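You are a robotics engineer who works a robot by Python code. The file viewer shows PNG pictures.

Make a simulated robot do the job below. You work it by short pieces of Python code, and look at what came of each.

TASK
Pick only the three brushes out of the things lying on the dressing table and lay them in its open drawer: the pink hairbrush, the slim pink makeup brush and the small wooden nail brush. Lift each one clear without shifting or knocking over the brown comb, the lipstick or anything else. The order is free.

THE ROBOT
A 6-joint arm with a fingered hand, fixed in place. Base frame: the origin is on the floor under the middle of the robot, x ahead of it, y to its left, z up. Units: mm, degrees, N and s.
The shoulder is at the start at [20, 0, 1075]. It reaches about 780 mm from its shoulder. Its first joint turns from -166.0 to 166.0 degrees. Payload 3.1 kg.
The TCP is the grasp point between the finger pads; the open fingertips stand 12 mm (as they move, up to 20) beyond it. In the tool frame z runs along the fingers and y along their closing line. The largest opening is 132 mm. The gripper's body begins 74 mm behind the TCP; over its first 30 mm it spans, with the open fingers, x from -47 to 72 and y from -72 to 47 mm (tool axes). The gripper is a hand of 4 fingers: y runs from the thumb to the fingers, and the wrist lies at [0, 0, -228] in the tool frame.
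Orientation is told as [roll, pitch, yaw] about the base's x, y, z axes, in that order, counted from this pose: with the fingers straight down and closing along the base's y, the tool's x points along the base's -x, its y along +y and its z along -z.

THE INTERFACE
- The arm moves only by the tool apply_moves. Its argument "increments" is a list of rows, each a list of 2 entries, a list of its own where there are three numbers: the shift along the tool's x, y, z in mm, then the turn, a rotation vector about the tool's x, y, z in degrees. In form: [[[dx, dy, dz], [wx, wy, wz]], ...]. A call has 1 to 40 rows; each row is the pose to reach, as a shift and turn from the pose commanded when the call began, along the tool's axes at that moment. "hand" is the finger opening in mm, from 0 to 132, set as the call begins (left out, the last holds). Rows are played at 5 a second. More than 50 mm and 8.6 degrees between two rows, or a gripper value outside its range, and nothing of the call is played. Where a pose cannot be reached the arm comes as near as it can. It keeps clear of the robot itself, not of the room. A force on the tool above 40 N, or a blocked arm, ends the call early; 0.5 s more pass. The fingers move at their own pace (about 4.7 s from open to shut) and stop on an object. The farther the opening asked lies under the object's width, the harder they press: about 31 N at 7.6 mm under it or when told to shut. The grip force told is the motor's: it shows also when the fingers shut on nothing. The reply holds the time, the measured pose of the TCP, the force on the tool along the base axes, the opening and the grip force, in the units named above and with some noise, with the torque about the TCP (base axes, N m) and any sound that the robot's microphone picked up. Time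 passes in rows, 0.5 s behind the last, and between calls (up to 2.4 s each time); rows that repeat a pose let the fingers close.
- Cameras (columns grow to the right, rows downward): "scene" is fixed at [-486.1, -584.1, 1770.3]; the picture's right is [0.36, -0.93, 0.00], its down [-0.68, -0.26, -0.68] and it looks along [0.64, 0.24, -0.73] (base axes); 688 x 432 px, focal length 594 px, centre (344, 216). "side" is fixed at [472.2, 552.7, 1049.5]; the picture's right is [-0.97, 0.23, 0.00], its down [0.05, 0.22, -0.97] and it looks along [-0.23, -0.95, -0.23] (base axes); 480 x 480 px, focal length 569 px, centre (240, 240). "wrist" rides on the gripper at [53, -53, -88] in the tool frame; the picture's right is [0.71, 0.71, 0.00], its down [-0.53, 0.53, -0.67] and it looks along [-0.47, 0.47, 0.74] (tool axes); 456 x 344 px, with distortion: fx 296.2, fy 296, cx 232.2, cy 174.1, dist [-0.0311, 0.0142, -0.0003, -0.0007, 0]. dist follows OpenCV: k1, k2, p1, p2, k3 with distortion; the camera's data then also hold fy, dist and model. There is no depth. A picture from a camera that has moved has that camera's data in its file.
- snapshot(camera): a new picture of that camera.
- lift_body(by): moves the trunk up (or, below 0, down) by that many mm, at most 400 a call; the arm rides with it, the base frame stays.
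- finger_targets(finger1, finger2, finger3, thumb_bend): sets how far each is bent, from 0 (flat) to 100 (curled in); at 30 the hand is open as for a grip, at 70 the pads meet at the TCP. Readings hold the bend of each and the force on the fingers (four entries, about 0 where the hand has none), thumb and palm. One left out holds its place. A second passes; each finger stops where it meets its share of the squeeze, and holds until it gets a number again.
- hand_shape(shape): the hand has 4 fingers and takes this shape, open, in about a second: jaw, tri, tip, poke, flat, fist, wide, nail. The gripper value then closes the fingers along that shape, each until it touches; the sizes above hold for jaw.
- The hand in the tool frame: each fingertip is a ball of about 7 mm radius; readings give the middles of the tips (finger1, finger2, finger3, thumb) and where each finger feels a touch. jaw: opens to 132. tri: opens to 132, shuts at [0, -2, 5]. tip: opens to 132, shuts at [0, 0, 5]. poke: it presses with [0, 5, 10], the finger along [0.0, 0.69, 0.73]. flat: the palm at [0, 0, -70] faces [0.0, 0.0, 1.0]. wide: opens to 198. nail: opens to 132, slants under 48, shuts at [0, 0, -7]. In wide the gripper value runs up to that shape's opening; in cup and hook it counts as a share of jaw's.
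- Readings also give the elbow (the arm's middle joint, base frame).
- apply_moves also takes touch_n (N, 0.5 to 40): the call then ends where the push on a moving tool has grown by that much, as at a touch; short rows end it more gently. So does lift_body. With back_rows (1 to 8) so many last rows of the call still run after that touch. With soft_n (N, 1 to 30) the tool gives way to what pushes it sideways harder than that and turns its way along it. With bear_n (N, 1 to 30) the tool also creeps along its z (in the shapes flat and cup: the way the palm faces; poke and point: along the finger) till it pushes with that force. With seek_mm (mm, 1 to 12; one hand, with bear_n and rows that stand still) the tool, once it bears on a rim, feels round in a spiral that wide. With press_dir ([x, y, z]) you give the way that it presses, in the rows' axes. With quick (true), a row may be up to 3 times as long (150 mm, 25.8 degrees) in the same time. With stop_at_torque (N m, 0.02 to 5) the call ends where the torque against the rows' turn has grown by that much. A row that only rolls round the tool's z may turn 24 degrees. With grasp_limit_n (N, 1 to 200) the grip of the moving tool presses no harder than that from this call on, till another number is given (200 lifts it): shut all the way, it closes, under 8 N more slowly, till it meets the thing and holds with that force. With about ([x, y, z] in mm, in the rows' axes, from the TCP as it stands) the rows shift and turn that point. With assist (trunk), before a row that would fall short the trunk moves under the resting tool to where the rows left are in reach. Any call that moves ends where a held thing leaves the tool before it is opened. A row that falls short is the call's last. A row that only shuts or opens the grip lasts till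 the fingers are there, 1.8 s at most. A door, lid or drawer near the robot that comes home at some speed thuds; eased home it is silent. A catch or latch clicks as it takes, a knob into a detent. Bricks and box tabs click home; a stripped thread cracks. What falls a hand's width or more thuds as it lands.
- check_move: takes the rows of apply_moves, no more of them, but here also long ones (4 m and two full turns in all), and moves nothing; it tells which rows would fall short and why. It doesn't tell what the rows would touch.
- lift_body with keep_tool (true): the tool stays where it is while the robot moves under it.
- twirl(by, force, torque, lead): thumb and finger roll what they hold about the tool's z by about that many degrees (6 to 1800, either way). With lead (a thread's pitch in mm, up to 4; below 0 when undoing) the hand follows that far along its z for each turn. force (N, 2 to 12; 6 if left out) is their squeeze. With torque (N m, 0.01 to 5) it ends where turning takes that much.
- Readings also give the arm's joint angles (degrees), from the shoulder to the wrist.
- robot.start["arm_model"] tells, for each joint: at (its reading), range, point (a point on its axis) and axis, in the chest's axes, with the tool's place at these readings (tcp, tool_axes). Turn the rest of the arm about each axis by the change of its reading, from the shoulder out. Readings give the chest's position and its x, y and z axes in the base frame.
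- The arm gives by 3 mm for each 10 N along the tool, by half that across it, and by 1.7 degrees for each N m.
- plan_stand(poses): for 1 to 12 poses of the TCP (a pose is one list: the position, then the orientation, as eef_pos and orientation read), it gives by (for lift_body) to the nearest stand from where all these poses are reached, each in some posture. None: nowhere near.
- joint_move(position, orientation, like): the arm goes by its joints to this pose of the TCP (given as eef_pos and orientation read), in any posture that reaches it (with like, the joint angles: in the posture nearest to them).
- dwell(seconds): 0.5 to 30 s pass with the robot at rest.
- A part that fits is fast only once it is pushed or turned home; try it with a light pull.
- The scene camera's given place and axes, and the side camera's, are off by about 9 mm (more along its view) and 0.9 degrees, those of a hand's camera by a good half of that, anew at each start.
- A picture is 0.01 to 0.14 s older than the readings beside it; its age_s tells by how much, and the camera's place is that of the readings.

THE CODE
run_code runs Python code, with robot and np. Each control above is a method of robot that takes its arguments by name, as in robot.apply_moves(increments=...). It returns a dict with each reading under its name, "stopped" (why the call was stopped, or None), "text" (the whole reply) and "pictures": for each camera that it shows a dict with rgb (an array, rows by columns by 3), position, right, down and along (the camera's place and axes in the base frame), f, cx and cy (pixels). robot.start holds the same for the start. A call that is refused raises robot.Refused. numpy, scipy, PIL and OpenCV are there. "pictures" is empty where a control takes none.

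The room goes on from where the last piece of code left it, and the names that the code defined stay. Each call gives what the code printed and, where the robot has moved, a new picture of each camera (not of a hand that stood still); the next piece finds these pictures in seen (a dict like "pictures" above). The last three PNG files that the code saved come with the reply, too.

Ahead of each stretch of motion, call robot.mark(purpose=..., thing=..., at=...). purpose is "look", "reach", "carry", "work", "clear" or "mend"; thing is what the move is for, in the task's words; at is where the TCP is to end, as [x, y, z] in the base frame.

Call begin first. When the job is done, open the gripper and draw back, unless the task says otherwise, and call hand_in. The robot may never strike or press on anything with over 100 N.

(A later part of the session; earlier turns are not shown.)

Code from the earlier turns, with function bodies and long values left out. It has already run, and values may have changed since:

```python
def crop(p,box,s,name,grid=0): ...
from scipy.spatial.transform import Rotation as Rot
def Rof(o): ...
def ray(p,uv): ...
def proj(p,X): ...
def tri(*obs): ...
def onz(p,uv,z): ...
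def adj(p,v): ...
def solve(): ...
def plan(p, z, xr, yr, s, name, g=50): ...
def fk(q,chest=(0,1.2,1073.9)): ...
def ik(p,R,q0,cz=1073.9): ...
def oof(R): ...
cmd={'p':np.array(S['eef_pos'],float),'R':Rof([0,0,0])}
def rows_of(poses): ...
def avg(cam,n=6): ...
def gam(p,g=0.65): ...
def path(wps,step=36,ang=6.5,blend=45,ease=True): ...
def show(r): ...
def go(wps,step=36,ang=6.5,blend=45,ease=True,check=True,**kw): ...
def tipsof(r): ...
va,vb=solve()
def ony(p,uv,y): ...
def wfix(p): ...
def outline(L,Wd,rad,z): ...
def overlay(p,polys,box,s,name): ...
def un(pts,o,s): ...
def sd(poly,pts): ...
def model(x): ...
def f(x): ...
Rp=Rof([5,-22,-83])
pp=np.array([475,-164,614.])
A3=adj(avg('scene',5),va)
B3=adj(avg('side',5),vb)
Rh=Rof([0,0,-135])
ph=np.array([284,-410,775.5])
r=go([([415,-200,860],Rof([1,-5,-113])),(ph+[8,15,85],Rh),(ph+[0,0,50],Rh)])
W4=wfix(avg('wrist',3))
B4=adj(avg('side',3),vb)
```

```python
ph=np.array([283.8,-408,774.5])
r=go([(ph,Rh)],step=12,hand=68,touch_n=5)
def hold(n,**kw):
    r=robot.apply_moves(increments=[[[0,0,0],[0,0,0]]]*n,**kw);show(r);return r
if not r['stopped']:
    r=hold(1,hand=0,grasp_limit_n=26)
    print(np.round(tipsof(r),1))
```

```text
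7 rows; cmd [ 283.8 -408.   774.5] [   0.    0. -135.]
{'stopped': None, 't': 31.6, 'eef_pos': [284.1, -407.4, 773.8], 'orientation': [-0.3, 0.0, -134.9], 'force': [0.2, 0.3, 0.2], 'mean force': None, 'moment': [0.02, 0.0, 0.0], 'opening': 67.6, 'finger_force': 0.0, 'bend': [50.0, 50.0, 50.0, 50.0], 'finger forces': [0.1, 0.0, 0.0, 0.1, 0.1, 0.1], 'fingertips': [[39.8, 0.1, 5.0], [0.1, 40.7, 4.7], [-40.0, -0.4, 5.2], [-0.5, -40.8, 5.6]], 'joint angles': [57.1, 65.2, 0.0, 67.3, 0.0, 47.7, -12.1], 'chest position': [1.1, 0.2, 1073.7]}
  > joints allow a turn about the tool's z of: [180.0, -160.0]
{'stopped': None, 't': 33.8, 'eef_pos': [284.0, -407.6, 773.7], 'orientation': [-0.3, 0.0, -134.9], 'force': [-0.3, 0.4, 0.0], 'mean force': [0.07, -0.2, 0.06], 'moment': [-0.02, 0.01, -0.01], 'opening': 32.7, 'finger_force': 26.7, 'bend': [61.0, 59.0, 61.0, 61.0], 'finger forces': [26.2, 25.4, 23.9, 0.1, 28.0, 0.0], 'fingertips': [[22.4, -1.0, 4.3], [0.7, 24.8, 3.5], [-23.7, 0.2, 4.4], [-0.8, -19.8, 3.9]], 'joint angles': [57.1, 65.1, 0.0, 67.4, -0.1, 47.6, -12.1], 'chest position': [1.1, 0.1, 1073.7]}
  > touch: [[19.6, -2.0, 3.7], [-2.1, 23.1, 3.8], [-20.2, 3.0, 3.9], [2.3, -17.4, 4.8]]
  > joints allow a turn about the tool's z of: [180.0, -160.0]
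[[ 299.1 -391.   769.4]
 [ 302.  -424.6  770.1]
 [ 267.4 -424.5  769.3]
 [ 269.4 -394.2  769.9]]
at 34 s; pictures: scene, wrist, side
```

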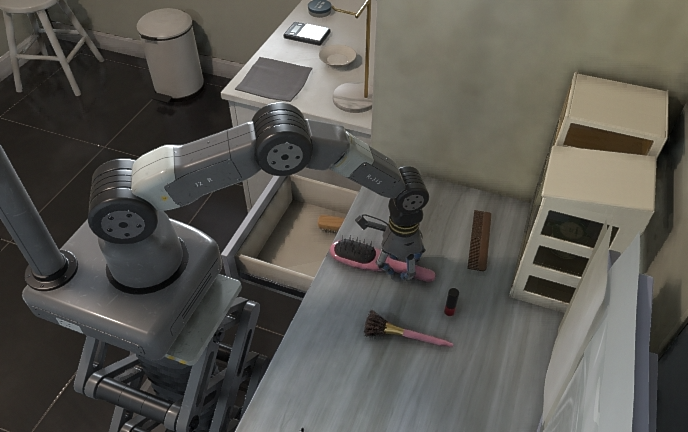

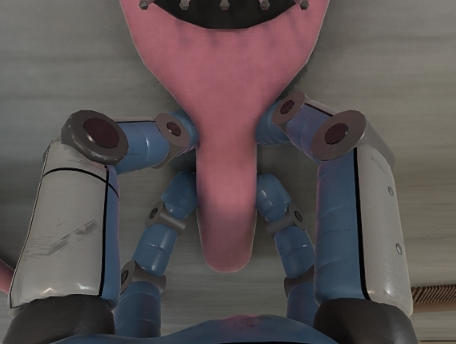

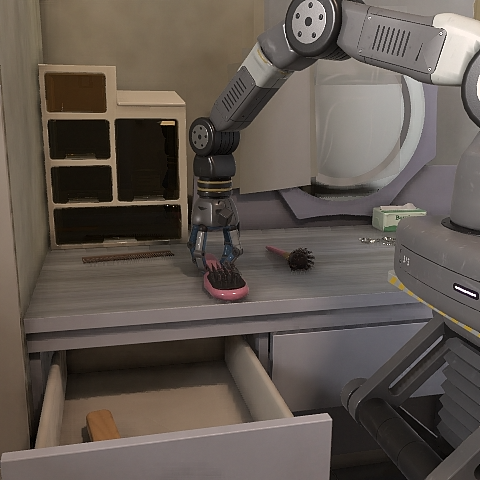

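```python
robot.mark(purpose="carry",thing="pink hairbrush",at=[445,-88,601])
r=go([(ph+[0,0,70],Rh)],step=20)
A5=adj(avg('scene',4),va);B5=adj(avg('side',4),vb)
crop(gam(B5),(160,170,280,290),8,'b.png',10)
plan(A5,841,(200,370),(-520,-220),3.5,'a.png',20)
plan(A5,620,(240,600),(-280,0),3,'c.png',20)
print('nail brush top',[onz(B5,uv,620) for uv in [(85,413),(108,409),(119,432),(94,436)]])
```

```text
6 rows; cmd [ 283.8 -408.   844.5] [   0.    0. -135.]
{'stopped': None, 't': 35.4, 'eef_pos': [282.4, -407.5, 843.0], 'orientation': [-0.2, 0.0, -135.0], 'force': [0.4, 0.3, -1.0], 'mean force': None, 'moment': [-0.03, 0.03, -0.01], 'opening': 32.7, 'finger_force': 25.8, 'bend': [61.0, 59.0, 61.0, 61.0], 'finger forces': [26.2, 25.3, 23.8, 0.0, 27.9, 0.1], 'fingertips': [[22.4, -1.0, 4.3], [0.7, 24.8, 3.5], [-23.7, 0.2, 4.4], [-0.8, -19.8, 3.9]], 'joint angles': [57.1, 55.7, 0.0, 70.0, -0.1, 54.4, -12.1], 'chest position': [1.0, 0.2, 1073.7]}
  > touch: [[20.2, -2.1, 4.2], [-3.0, 23.1, 3.9], [-20.0, 2.7, 4.4], [1.5, -16.6, 4.1]]
  > joints allow a turn about the tool's z of: [180.0, -160.0]
nail brush top [array([ 510.7, -221.5,  620. ]), array([ 478.5, -225.4,  620. ]), array([ 465. , -160.9,  620. ]), array([ 497.8, -158.6,  620. ])]
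at 35 s; pictures: scene, wrist, side, b.png, a.png, c.png
```

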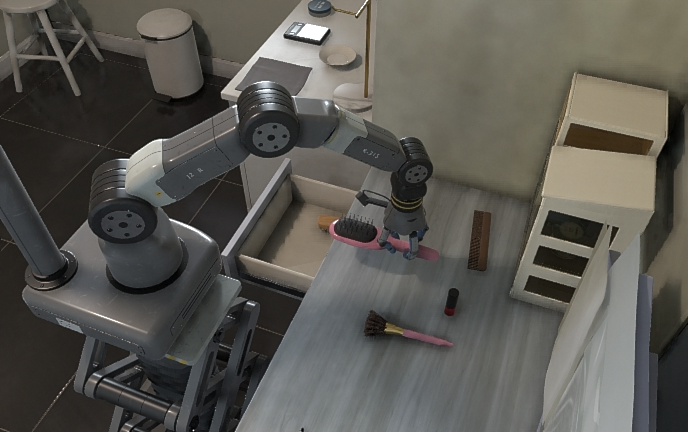

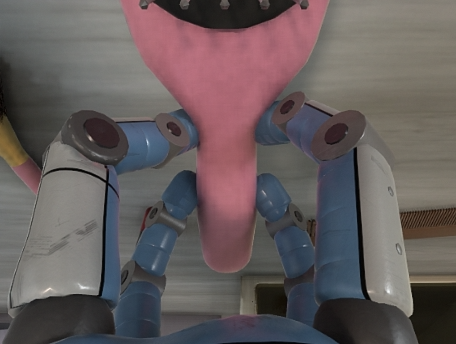

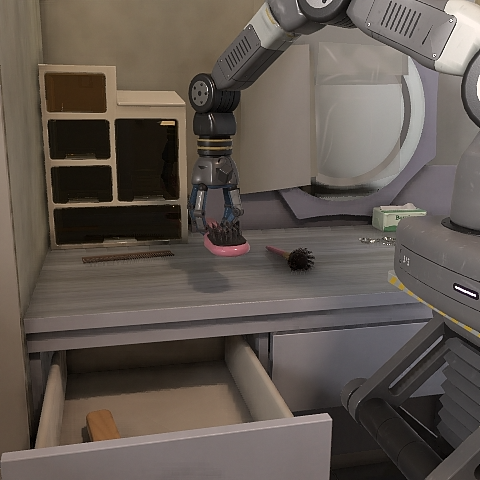

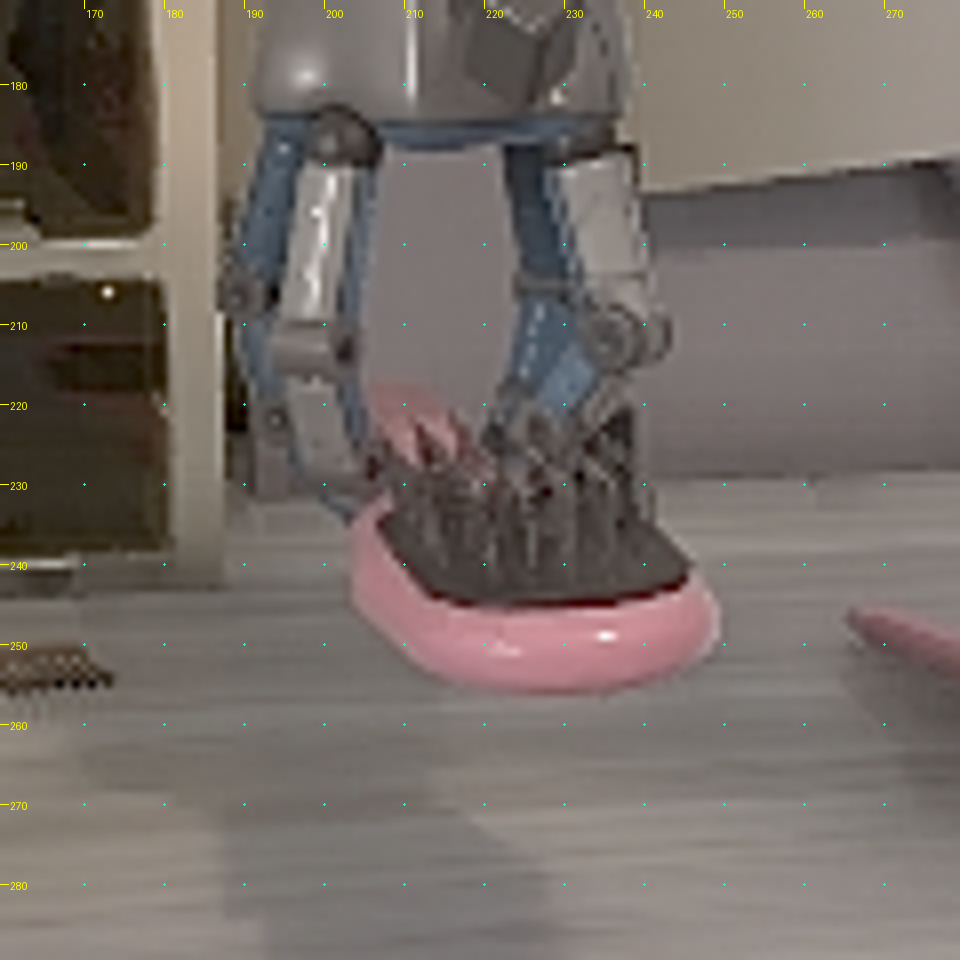

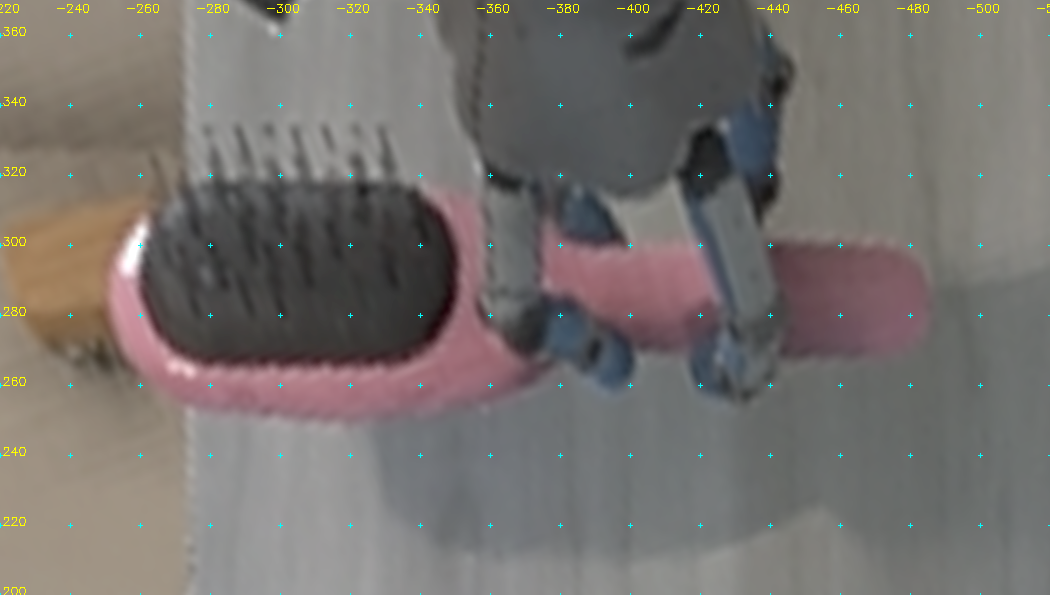

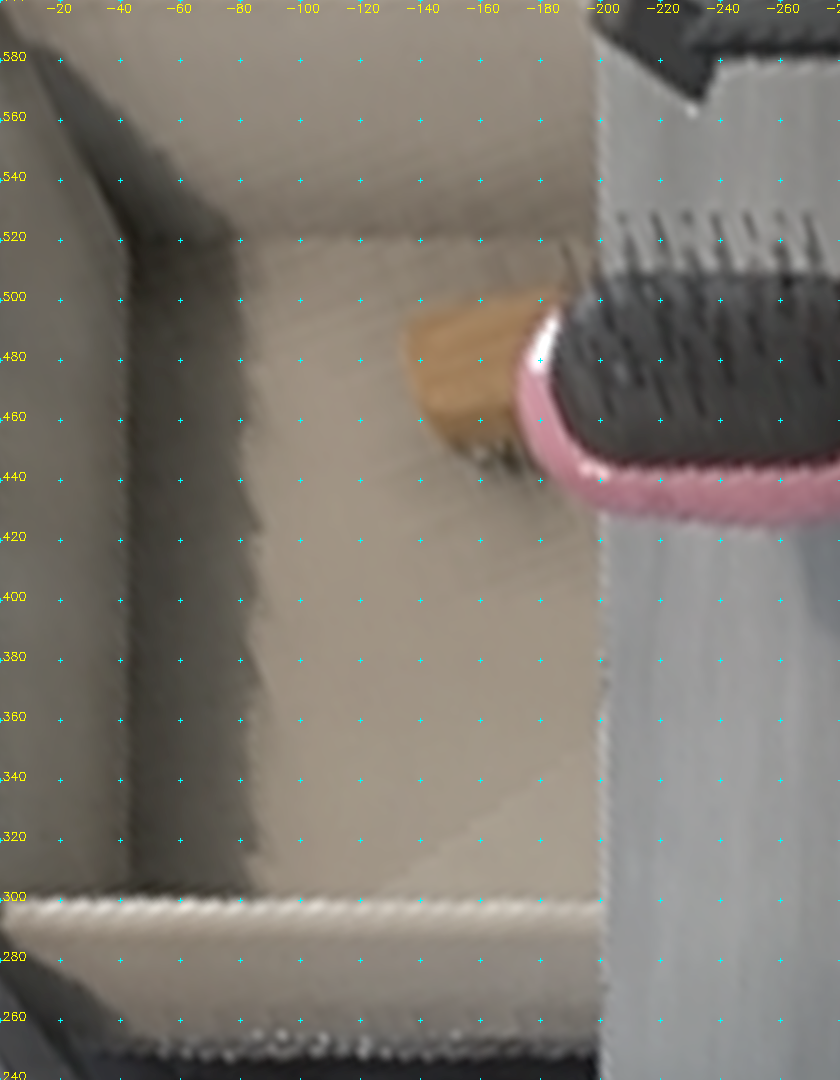

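```python
Rd=Rof([0,0,-44]);pd=np.array([445.5,-88,600.])
r=go([([395,-200,850],Rof([0,0,-72])),(pd+[0,0,205],Rd),(pd+[0,0,16],Rd)],step=32,ang=6.5)
if r and not r['stopped']:
    r=go([(pd+[0,0,-6],Rd)],step=3,ease=False,touch_n=2.0)
    print(np.round(tipsof(r),1))
```

```text
23 rows; cmd [445.5 -88.  616. ] [  0.   0. -44.]
{'stopped': None, 't': 40.5, 'eef_pos': [445.4, -86.2, 614.7], 'orientation': [0.2, 0.4, -43.9], 'force': [0.5, 0.3, -0.1], 'mean force': None, 'moment': [0.03, -0.07, 0.0], 'opening': 32.7, 'finger_force': 26.4, 'bend': [61.0, 59.0, 61.0, 61.0], 'finger forces': [26.6, 25.3, 24.0, 0.1, 28.0, 0.0], 'fingertips': [[22.4, -1.0, 4.3], [0.7, 24.8, 3.5], [-22.3, 0.0, 4.8], [-0.8, -19.8, 3.9]], 'joint angles': [11.8, 84.8, 0.0, 66.9, 0.8, 28.5, -58.4], 'chest position': [0.7, 0.4, 1074.7]}
  > touch: [[20.6, -2.5, 3.3], [-2.0, 23.1, 3.6], [-20.3, 3.1, 4.4], [1.9, -16.7, 3.4]]
  > joints allow a turn about the tool's z of: [230.0, -110.0]
8 rows; cmd [445.4 -86.7 595.6] [ -0.2   0.  -44.1]
{'stopped': "stopped in row 8: the force on the tool changed by as much as was asked; the commanded pose now lies on the row's line, as far along as the tool got", 't': 42.7, 'eef_pos': [445.4, -86.7, 595.6], 'orientation': [-0.2, 0.0, -44.1], 'force': [0.0, -0.8, 0.9], 'mean force': None, 'moment': [0.03, -0.01, 0.02], 'opening': 32.7, 'finger_force': 26.4, 'bend': [61.0, 59.0, 61.0, 61.0], 'finger forces': [27.7, 26.2, 24.2, 0.0, 29.2, 0.0], 'fingertips': [[22.4, -1.0, 4.3], [0.7, 24.8, 3.5], [-22.3, 0.0, 4.8], [-0.8, -19.8, 3.9]], 'joint angles': [11.6, 88.7, 0.0, 62.8, -0.1, 28.5, -57.5], 'chest position': [0.6, 0.4, 1074.7]}
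  > touch: [[20.3, -1.8, 3.7], [-2.5, 22.9, 4.2], [-20.2, 1.8, 3.5], [2.2, -17.7, 4.0]]
  > joints allow a turn about the tool's z of: [230.0, -110.0]
  > stopped in row 8: the force on the tool changed by as much as was asked; the commanded pose now lies on the row's line, as far along as the tool got
[[ 428.6  -71.8  591.3]
 [ 462.1  -68.4  592. ]
 [ 461.4 -102.2  590.8]
 [ 432.2 -101.5  591.8]]
at 43 s; pictures: scene, wrist, side
```

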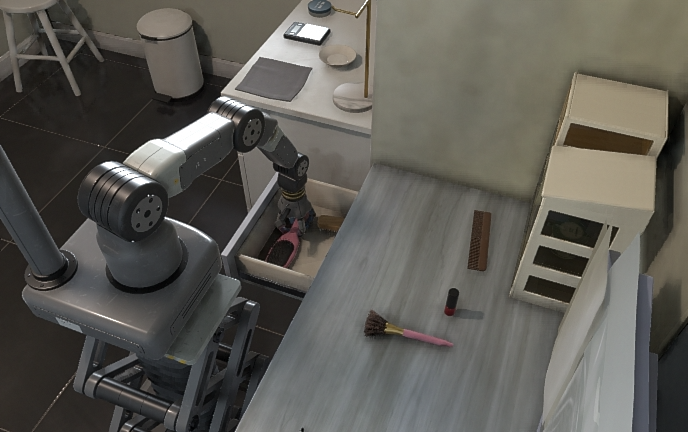

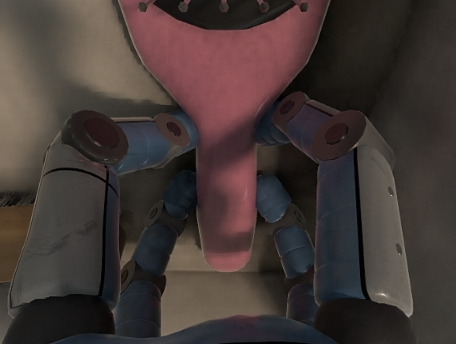

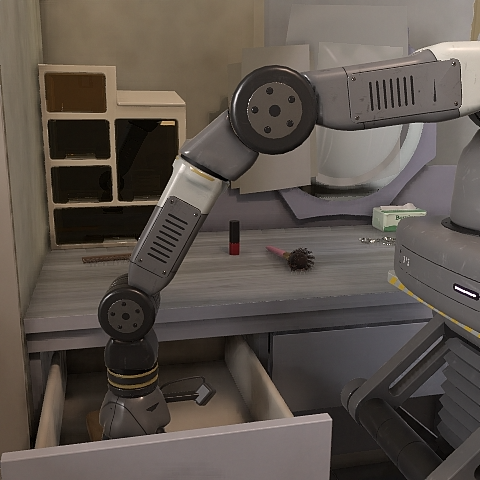

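```python
robot.mark(purpose="clear",thing="pink hairbrush",at=[435,-110,790])
r=hold(1,hand=58)
r=go([([445.4,-88,690],Rd),([435,-110,790],Rof([0,0,-58]))])
Rm=Rof([0,0,-128.7]);pm=np.array([136.3,-466,775.])
robot.mark(purpose="reach",thing="slim pink makeup brush",at=list(map(float,pm)))
r=go([([385,-180,850],Rof([0,0,-75])),(pm+[10,18,90],Rm),(pm+[0,0,52],Rm)])
print(np.round(tipsof(r),1))
W6=wfix(avg('wrist',3));plan(W6,771,(70,240),(-600,-390),5,'a.png',20)
B6=adj(avg('side',3),vb);crop(gam(B6),(220,180,340,290),8,'b.png',10)
A6=adj(avg('scene',3),va);plan(A6,593,(240,600),(-280,0),3,'c.png',20)
```

```text
{'stopped': None, 't': 45.0, 'eef_pos': [446.7, -87.8, 598.1], 'orientation': [-0.1, -0.1, -44.1], 'force': [0.4, 0.2, 4.0], 'mean force': [0.26, -0.01, 2.47], 'moment': [0.02, -0.03, -0.02], 'opening': 59.1, 'finger_force': 0.1, 'bend': [52.0, 51.0, 53.0, 52.0], 'finger forces': [1.0, 1.3, 1.3, 0.1, 0.1, 0.1], 'fingertips': [[37.2, -0.4, 5.6], [0.2, 38.6, 5.3], [-35.2, -0.6, 4.6], [0.0, -36.0, 5.4]], 'joint angles': [11.6, 88.4, 0.0, 63.1, 0.0, 28.4, -57.5], 'chest position': [0.4, 0.5, 1074.7]}
  > touch: [[36.8, 0.5, 12.4], [0.6, 38.1, 13.5], [-34.9, 0.1, 13.3], -]
  > joints allow a turn about the tool's z of: [230.0, -110.0]
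8 rows; cmd [ 435. -110.  790.] [  0.   0. -58.]
{'stopped': None, 't': 47.6, 'eef_pos': [434.3, -112.6, 792.8], 'orientation': [0.0, 0.1, -58.0], 'force': [-0.2, 0.2, 0.8], 'mean force': None, 'moment': [-0.03, 0.0, 0.0], 'opening': 58.2, 'finger_force': 0.0, 'bend': [53.0, 52.0, 53.0, 52.0], 'finger forces': [0.0, 0.0, 0.0, 0.1, 0.0, 0.1], 'fingertips': [[34.6, -0.7, 4.9], [0.0, 35.8, 4.6], [-35.2, -0.6, 4.6], [0.0, -36.0, 5.4]], 'joint angles': [15.3, 52.4, 0.0, 90.3, 0.3, 37.1, -47.6], 'chest position': [0.5, 0.3, 1074.7]}
  > joints allow a turn about the tool's z of: [220.0, -120.0]
17 rows; cmd [ 136.3 -466.   827. ] [   0.     0.  -128.7]
{'stopped': None, 't': 52.0, 'eef_pos': [136.9, -469.2, 825.8], 'orientation': [0.0, 0.5, -128.7], 'force': [-0.2, 0.8, -0.4], 'mean force': None, 'moment': [0.01, 0.04, 0.01], 'opening': 58.2, 'finger_force': 0.0, 'bend': [53.0, 52.0, 53.0, 52.0], 'finger forces': [0.0, 0.1, 0.0, 0.0, 0.0, 0.0], 'fingertips': [[34.6, -0.7, 4.9], [0.0, 35.8, 4.6], [-35.2, -0.6, 4.6], [0.0, -36.0, 5.4]], 'joint angles': [76.2, 57.3, 0.0, 70.8, 0.4, 52.1, -37.9], 'chest position': [-0.7, -0.0, 1074.4]}
  > joints allow a turn about the tool's z of: [210.0, -130.0]
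[[ 158.  -441.7  821.2]
 [ 164.9 -491.6  821.2]
 [ 114.4 -496.3  820.9]
 [ 108.8 -446.7  820.4]]
at 52 s; pictures: scene, wrist, side, a.png, b.png, c.png
```

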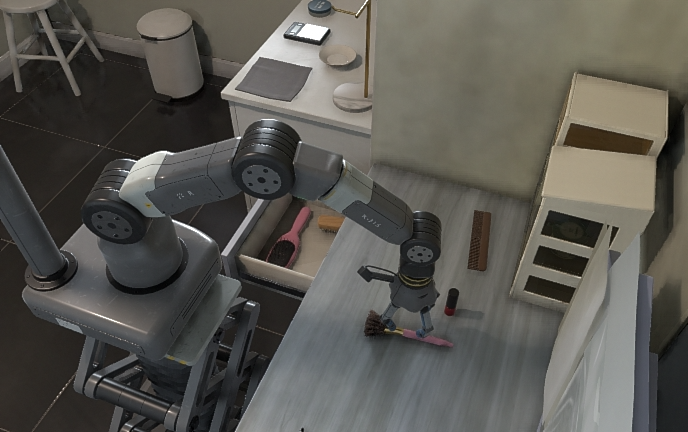

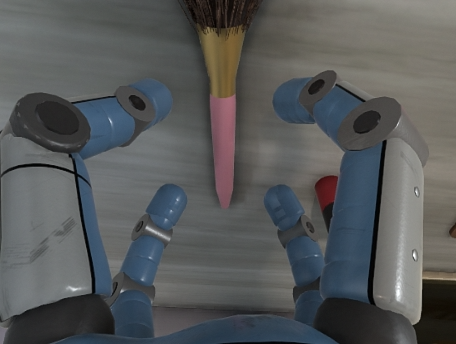

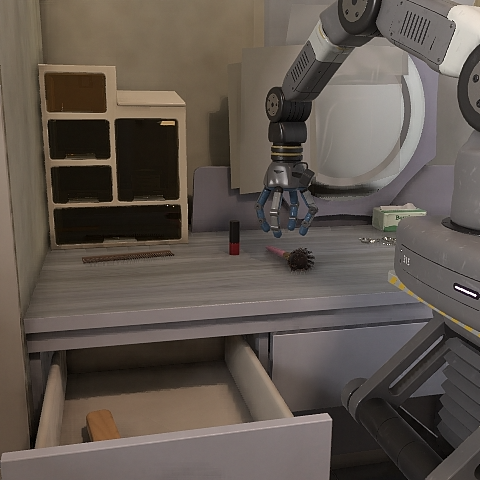

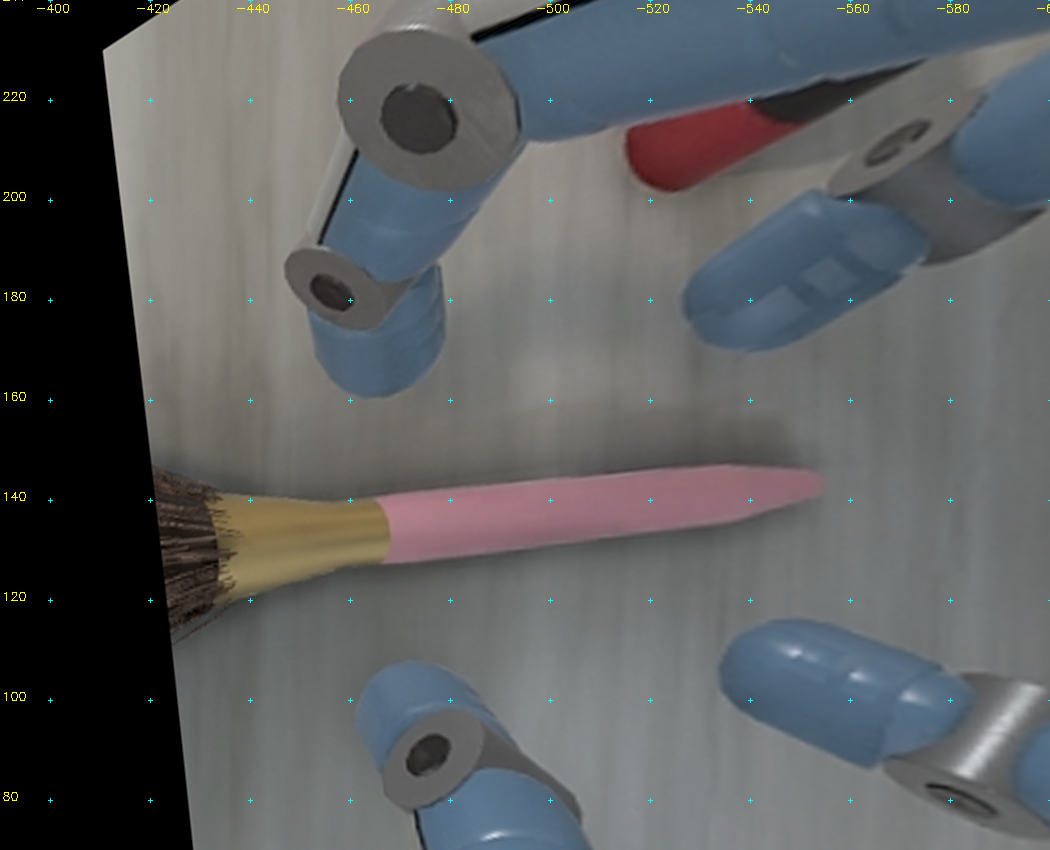

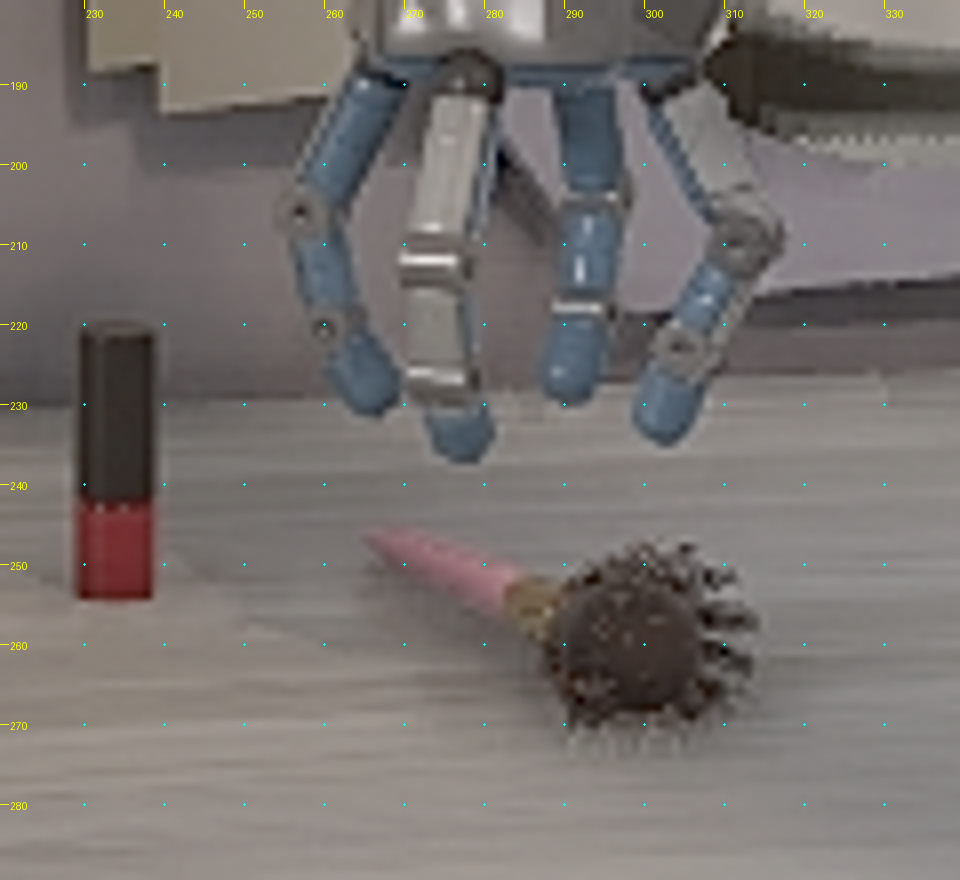

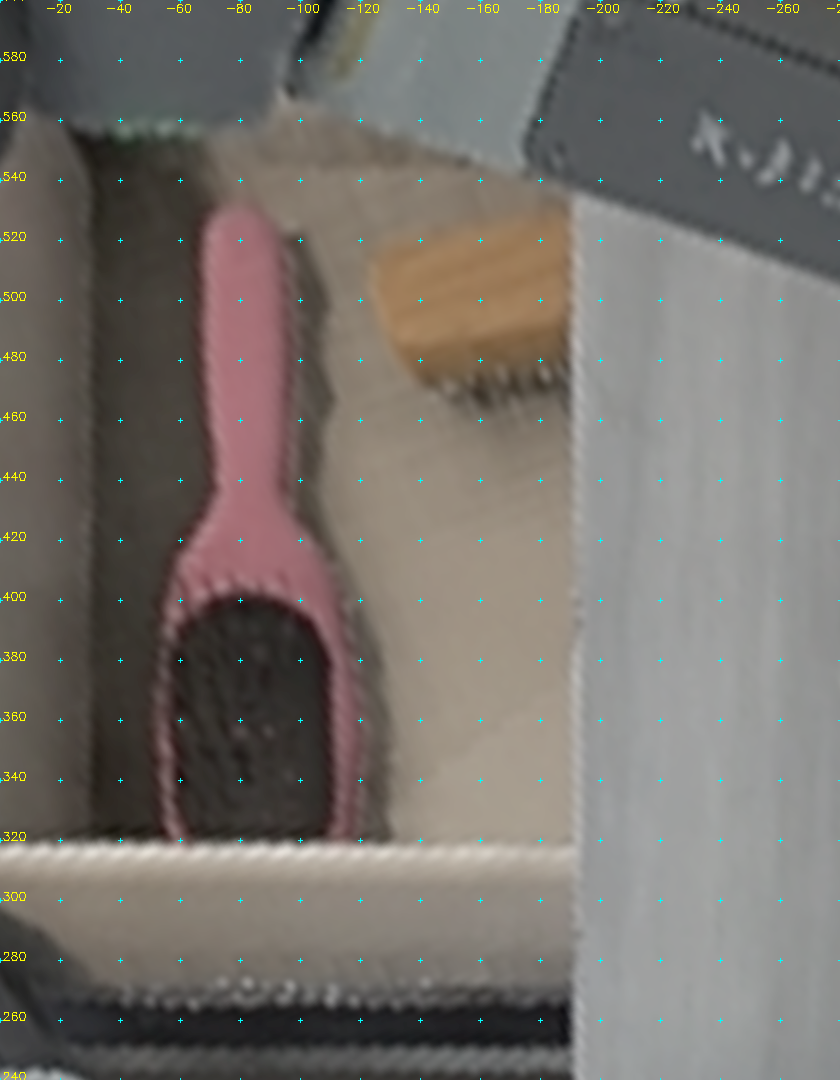

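```python
print('camera housing',ony(B6,(216,393),-87)-[445.4,-87,595.6],ony(B6,(203,406),-80)-[445.4,-87,595.6])
pm=np.array([136.2,-467,775.6])
r=go([(pm,Rm)],step=12,hand=46,touch_n=5)
if not r['stopped']:
    r=hold(1,hand=0,grasp_limit_n=14)
    print(np.round(tipsof(r),1))
    ff=r['finger forces']
    if min(ff[0],ff[1],ff[2],ff[4])>3:
        robot.mark(purpose="carry",thing="slim pink makeup brush",at=[368,-180,598])
        r=go([(pm+[0,0,80],Rm)],step=20)
B7=adj(avg('side',3),vb);crop(gam(B7),(220,160,340,290),7,'b.png',10)
```

```text
camera housing [-99.6   0.  106.8] [-81.9   7.   95. ]
7 rows; cmd [ 136.2 -467.   775.6] [   0.     0.  -128.7]
{'stopped': None, 't': 54.8, 'eef_pos': [136.3, -469.0, 775.5], 'orientation': [0.0, 0.5, -128.7], 'force': [-0.2, -0.3, 0.2], 'mean force': None, 'moment': [0.01, 0.04, -0.04], 'opening': 45.3, 'finger_force': 0.0, 'bend': [56.0, 57.0, 56.0, 56.0], 'finger forces': [0.1, 0.1, 0.1, 0.0, 0.0, 0.0], 'fingertips': [[28.8, -0.2, 5.0], [0.1, 28.8, 4.9], [-29.0, 0.0, 5.4], [0.2, -30.4, 5.1]], 'joint angles': [76.3, 64.4, 0.0, 68.4, 0.5, 47.3, -38.0], 'chest position': [-0.8, -0.0, 1074.4]}
  > joints allow a turn about the tool's z of: [210.0, -130.0]
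{'stopped': None, 't': 56.7, 'eef_pos': [136.6, -468.7, 775.3], 'orientation': [0.0, 0.5, -128.7], 'force': [-0.8, 0.3, -0.4], 'mean force': [0.18, -0.14, -0.09], 'moment': [0.02, 0.03, 0.02], 'opening': 17.2, 'finger_force': 0.1, 'bend': [72.0, 72.0, 72.0, 67.0], 'finger forces': [0.0, 0.0, 0.0, 0.0, 0.1, 0.0], 'fingertips': [[6.6, 0.2, 0.5], [0.0, 5.9, 0.2], [-7.2, 0.6, -0.7], [1.0, -5.7, 0.7]], 'joint angles': [76.2, 64.4, 0.0, 68.5, 0.5, 47.2, -37.9], 'chest position': [-0.7, -0.0, 1074.4]}
  > joints allow a turn about the tool's z of: [210.0, -130.0]
[[ 140.9 -463.7  774.9]
 [ 141.2 -472.4  775.1]
 [ 132.6 -474.7  775.9]
 [ 132.8 -464.4  774.6]]
at 57 s; pictures: scene, wrist, side, b.png
```

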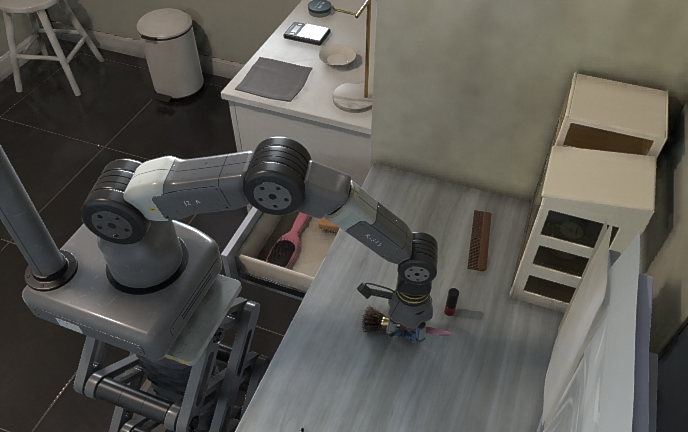

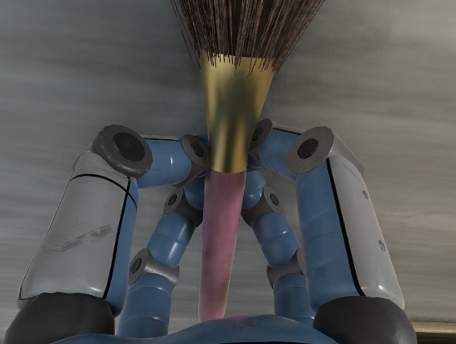

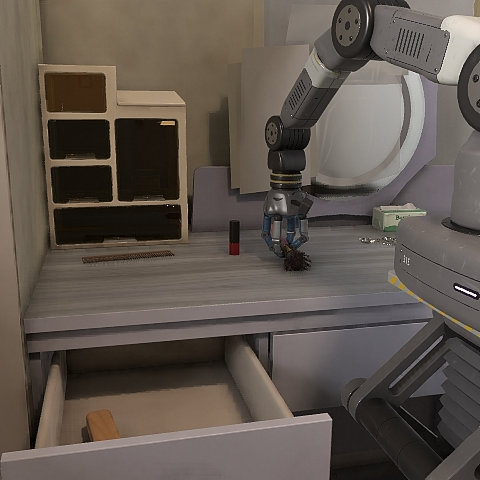

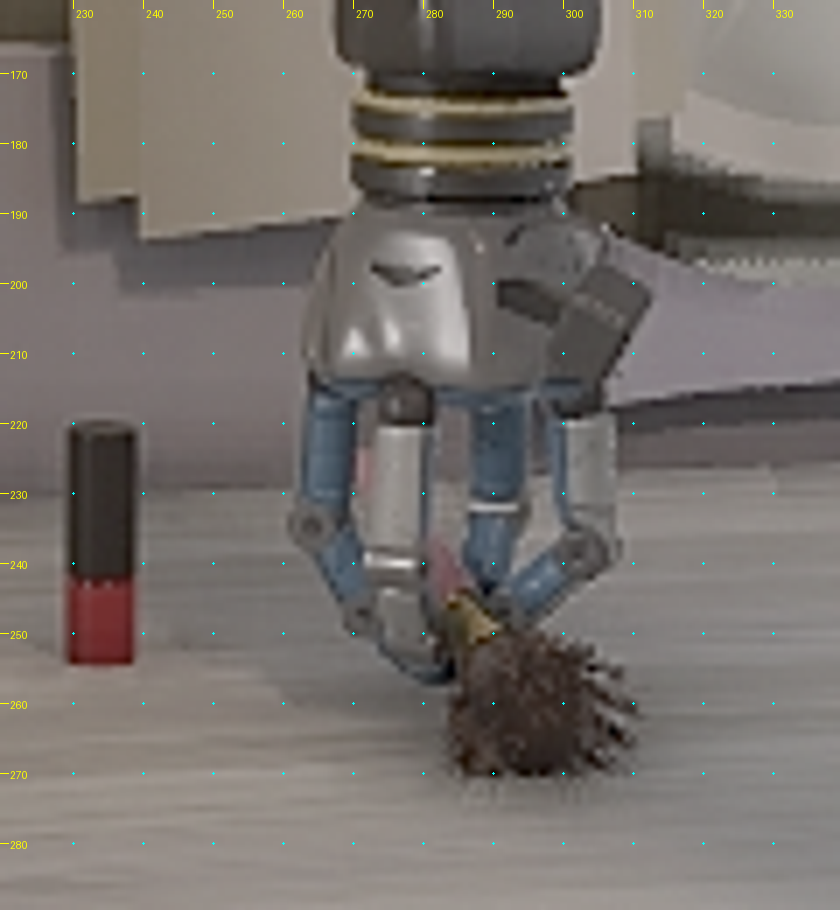

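```python
robot.mark(purpose="mend",thing="slim pink makeup brush",at=list(map(float,pm)))
r=hold(1,hand=44)
t8=tipsof(r);print(np.round(t8,1))
W8=wfix(avg('wrist',4));B8=adj(avg('side',6),vb);A8=adj(avg('scene',4),va)
for t in t8: print(proj(B8,t).round(1),proj(W8,t).round(1))
crop(gam(B8),(250,215,325,280),14,'b.png',5)
crop(gam(W8),(130,0,330,290),4,'a.png',20)
crop(gam(W6),(130,0,330,290),4,'c.png',20)
```

```text
{'stopped': None, 't': 57.7, 'eef_pos': [136.5, -468.8, 775.4], 'orientation': [0.0, 0.5, -128.7], 'force': [0.2, 0.5, 0.4], 'mean force': [-0.15, -0.28, -0.01], 'moment': [0.0, 0.01, 0.03], 'opening': 41.7, 'finger_force': 0.1, 'bend': [57.0, 57.0, 57.0, 58.0], 'finger forces': [0.1, 0.0, 0.0, 0.0, 0.1, 0.1], 'fingertips': [[28.8, -0.5, 5.4], [0.8, 29.2, 4.6], [-28.2, -0.6, 5.6], [-0.1, -27.9, 5.8]], 'joint angles': [76.2, 64.4, 0.0, 68.5, 0.5, 47.3, -38.0], 'chest position': [-0.7, -0.0, 1074.4]}
  > joints allow a turn about the tool's z of: [210.0, -130.0]
[[ 154.1 -446.   770.3]
 [ 159.8 -486.4  770.8]
 [ 118.4 -490.4  769.6]
 [ 114.7 -451.4  769.6]]
[278.4 258. ] [278.2 115.6]
[269.4 252.6] [271.4 196.8]
[288.9 251.6] [177.9 194.1]
[297.2 256.4] [166.3 117.3]
at 58 s; pictures: scene, wrist, side, b.png, a.png, c.png
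```

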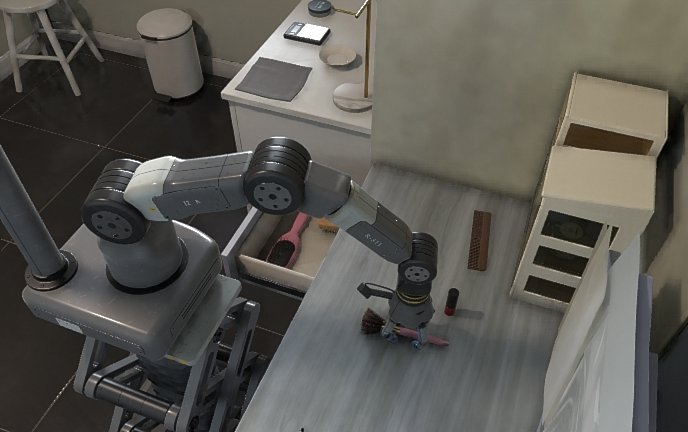

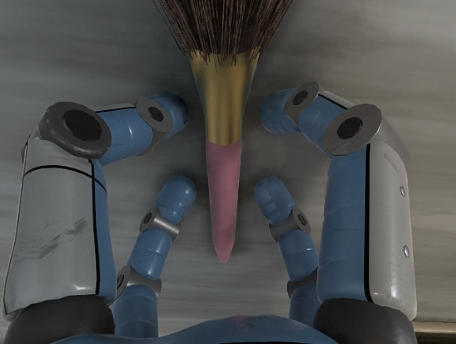

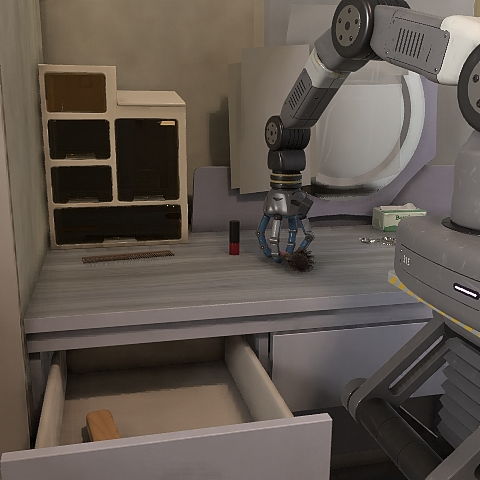

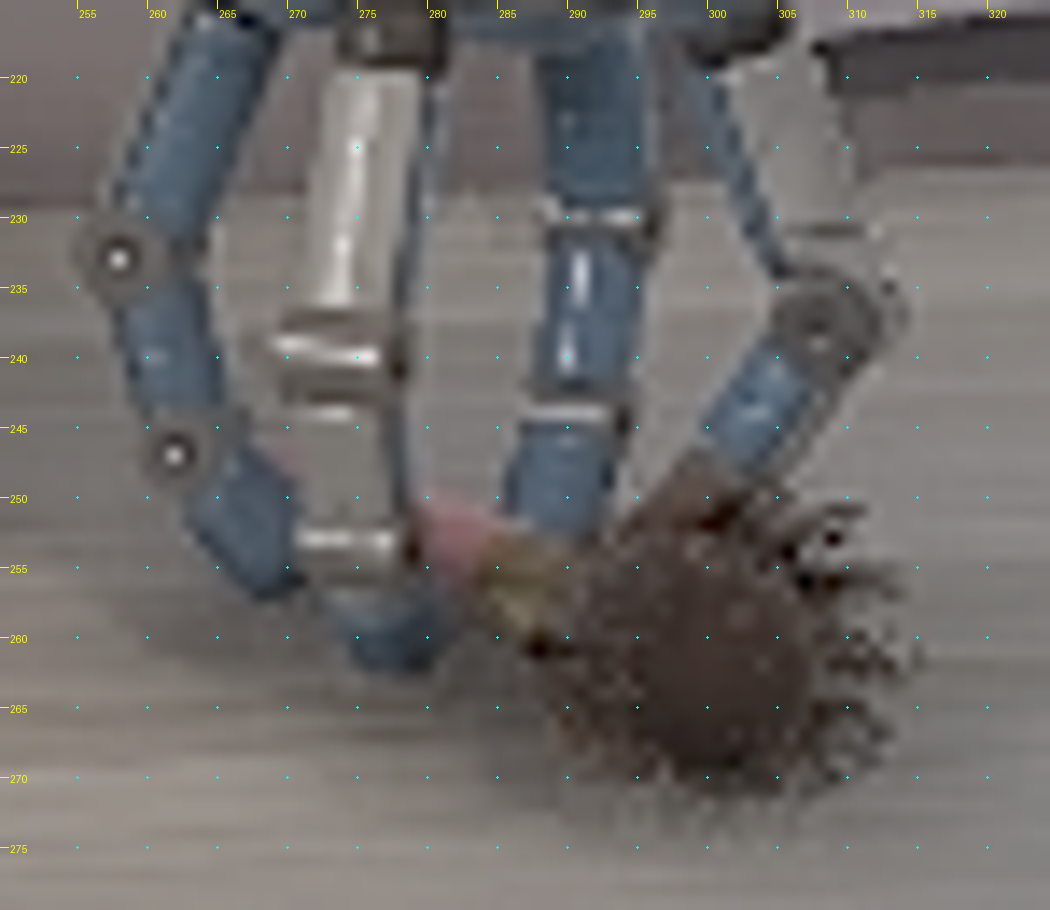

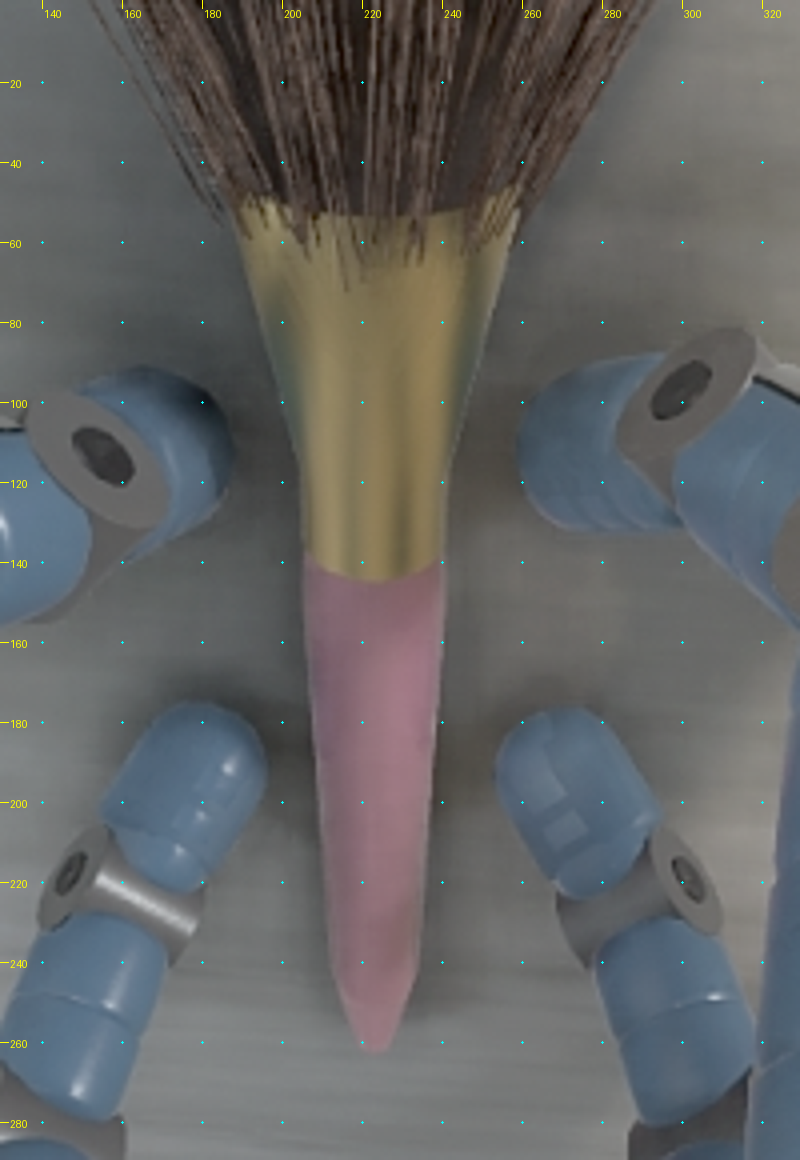

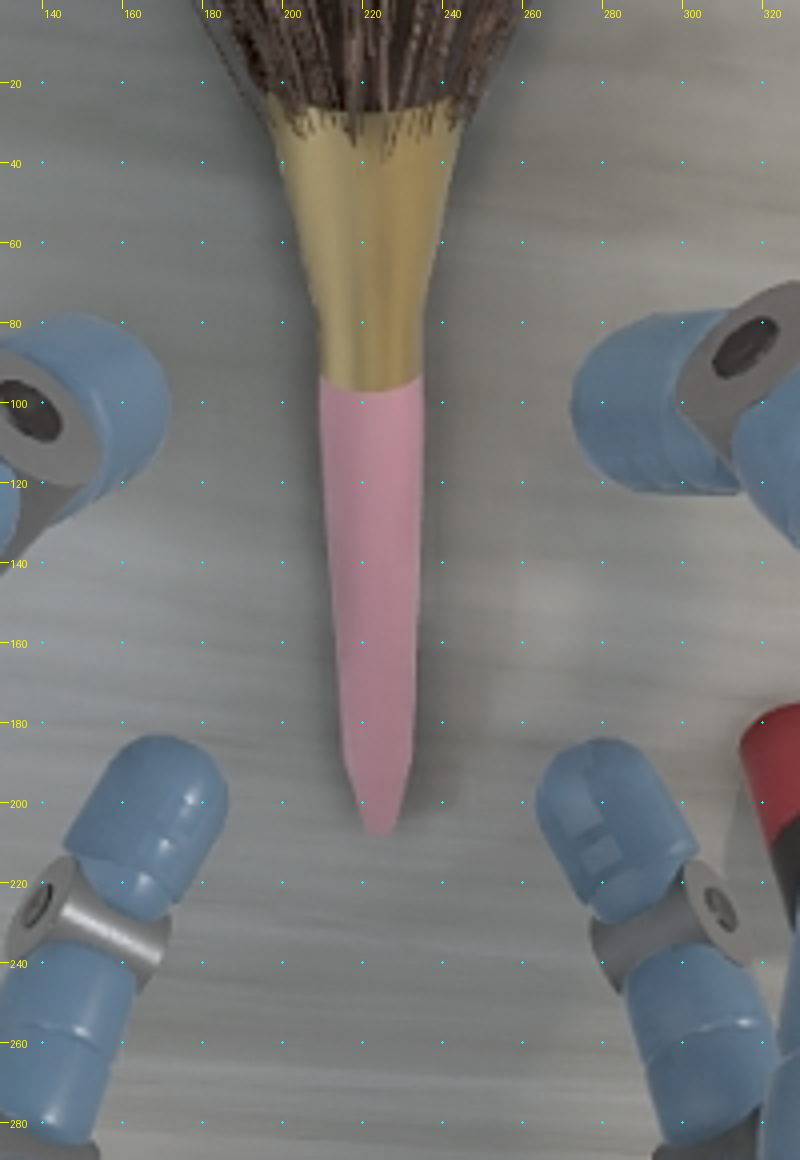

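```python
# wrist image corrected by the fingertips (seen 3 px higher than predicted)
def wv(uv): return (uv[0],uv[1]+3)
for n,uw,us in (('ferrule end',(222.7,138),(284.7,255.3)),('tip',(223,260.5),None),('ferrule mouth',(223.5,50),None)):
    if us: print(n,tri((W8,wv(uw)),(B8,(us[0]+.7,us[1]-.8))))
    print(n,[onz(W8,wv(uw),z) for z in (764,768,772,776)])
print('scene tip',[onz(A8,(449,343.5),z) for z in (762,765,768)])
# height from the apparent width of the handle in two wrist pictures
for z in (768,770,772,774,776):
    print(z,np.linalg.norm(onz(W8,wv((205.2,138)),z)-onz(W8,wv((240.3,138)),z)).round(2),np.linalg.norm(onz(W6,wv((209.3,93)),z)-onz(W6,wv((235.2,93)),z)).round(2),
      np.linalg.norm(onz(W8,wv((222.7,138)),z)-onz(W8,wv((223,260.5)),z-8)).round(1),np.linalg.norm(onz(W6,wv((222.2,93)),z)-onz(W6,wv((224,207)),z-8)).round(1))
crop(gam(A8),(350,295,460,360),9,'a.png',10)
```

```text
ferrule end (array([ 135.9, -457.4,  773. ]), [0.5, 0.5])
ferrule end [array([ 135.9, -463.5,  764. ]), array([ 135.7, -460.6,  768. ]), array([ 135.5, -457.8,  772. ]), array([ 135.4, -455. ,  776. ])]
tip [array([ 144.3, -554. ,  764. ]), array([ 143.8, -547.5,  768. ]), array([ 143.3, -540.9,  772. ]), array([ 142.7, -534.4,  776. ])]
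ferrule mouth [array([ 133. , -428.6,  764. ]), array([ 132.9, -427.2,  768. ]), array([ 132.9, -425.8,  772. ]), array([ 132.8, -424.3,  776. ])]
scene tip [array([ 148.2, -552. ,  762. ]), array([ 146.3, -552.1,  765. ]), array([ 144.5, -552.2,  768. ])]
768 13.58 13.88 100.6 101.3
770 13.37 13.68 98.7 100.0
772 12.98 13.48 96.9 98.8
774 12.78 13.38 95.0 97.6
776 12.38 13.17 93.2 96.3
at 58 s; pictures: a.png
```

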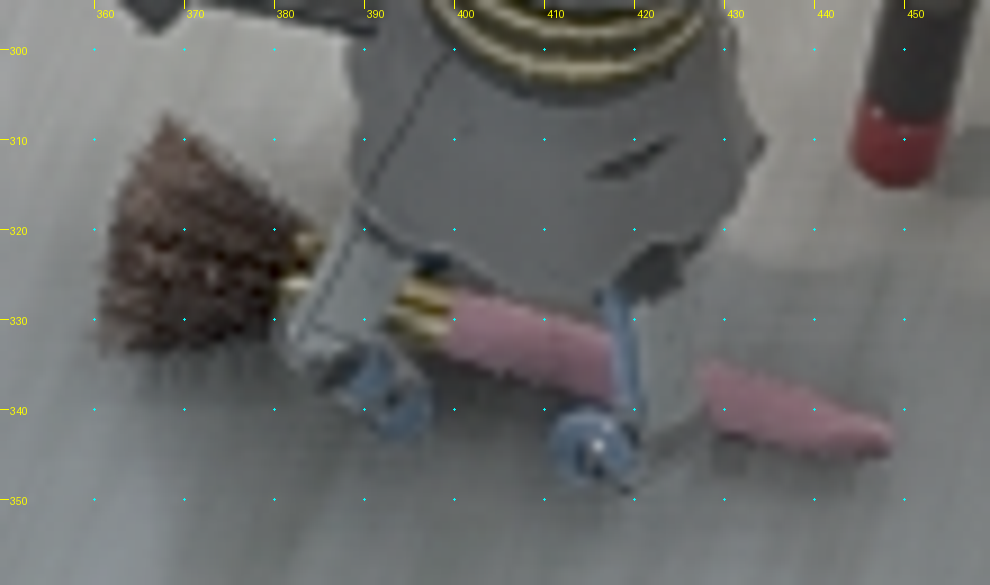

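```python
Rm2=Rot.from_rotvec(np.radians(4.5)*np.array([0.994,0.11,0])).as_matrix()@Rm
pm=np.array([134.9,-457,778.7])
robot.mark(purpose="mend",thing="slim pink makeup brush",at=list(map(float,pm)))
r=go([(pm,Rm2)],step=8,ang=3,hand=40)
r=hold(1,hand=0,grasp_limit_n=5)
print(np.round(tipsof(r),1))
B9=adj(avg('side',4),vb);crop(gam(B9),(250,215,325,280),14,'b.png',5)
```

```text
4 rows; cmd [ 134.9 -457.   778.7] [  -3.19    3.18 -128.79]
{'stopped': None, 't': 58.8, 'eef_pos': [136.4, -459.4, 777.4], 'orientation': [-3.2, 3.4, -128.7], 'force': [0.4, -0.2, -1.1], 'mean force': None, 'moment': [0.01, -0.02, 0.02], 'opening': 40.1, 'finger_force': 0.1, 'bend': [58.0, 58.0, 58.0, 58.0], 'finger forces': [0.0, 0.0, 0.0, 0.0, 0.1, 0.1], 'fingertips': [[27.0, 0.5, 4.8], [-0.1, 27.8, 5.3], [-26.5, 0.2, 5.2], [-0.3, -27.0, 6.3]], 'joint angles': [76.2, 65.6, 0.0, 65.2, 0.9, 53.7, -38.2], 'chest position': [-0.7, -0.0, 1074.4]}
  > joints allow a turn about the tool's z of: [210.0, -130.0]
{'stopped': None, 't': 60.4, 'eef_pos': [136.3, -459.2, 777.3], 'orientation': [-3.2, 3.4, -128.7], 'force': [-0.4, 0.6, 0.3], 'mean force': [-0.14, -0.13, 0.36], 'moment': [-0.01, -0.02, -0.01], 'opening': 21.7, 'finger_force': 4.8, 'bend': [63.0, 64.0, 65.0, 64.0], 'finger forces': [5.6, 3.8, 3.5, 0.0, 5.8, 0.1], 'fingertips': [[19.1, -0.4, 5.2], [0.1, 16.6, 5.5], [-14.7, 0.3, 3.8], [-0.4, -16.2, 4.8]], 'joint angles': [76.2, 65.6, 0.0, 65.2, 0.9, 53.8, -38.2], 'chest position': [-0.7, -0.0, 1074.4]}
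  > touch: [[15.8, -4.2, 4.7], [-2.9, 13.5, 5.6], [-12.2, 2.9, 5.9], [3.4, -13.5, 6.3]]
  > joints allow a turn about the tool's z of: [210.0, -130.0]
[[ 147.9 -443.6  773.3]
 [ 149.3 -469.   770.9]
 [ 127.3 -470.5  772.6]
 [ 123.4 -449.1  773.4]]
at 60 s; pictures: scene, wrist, side, b.png
```

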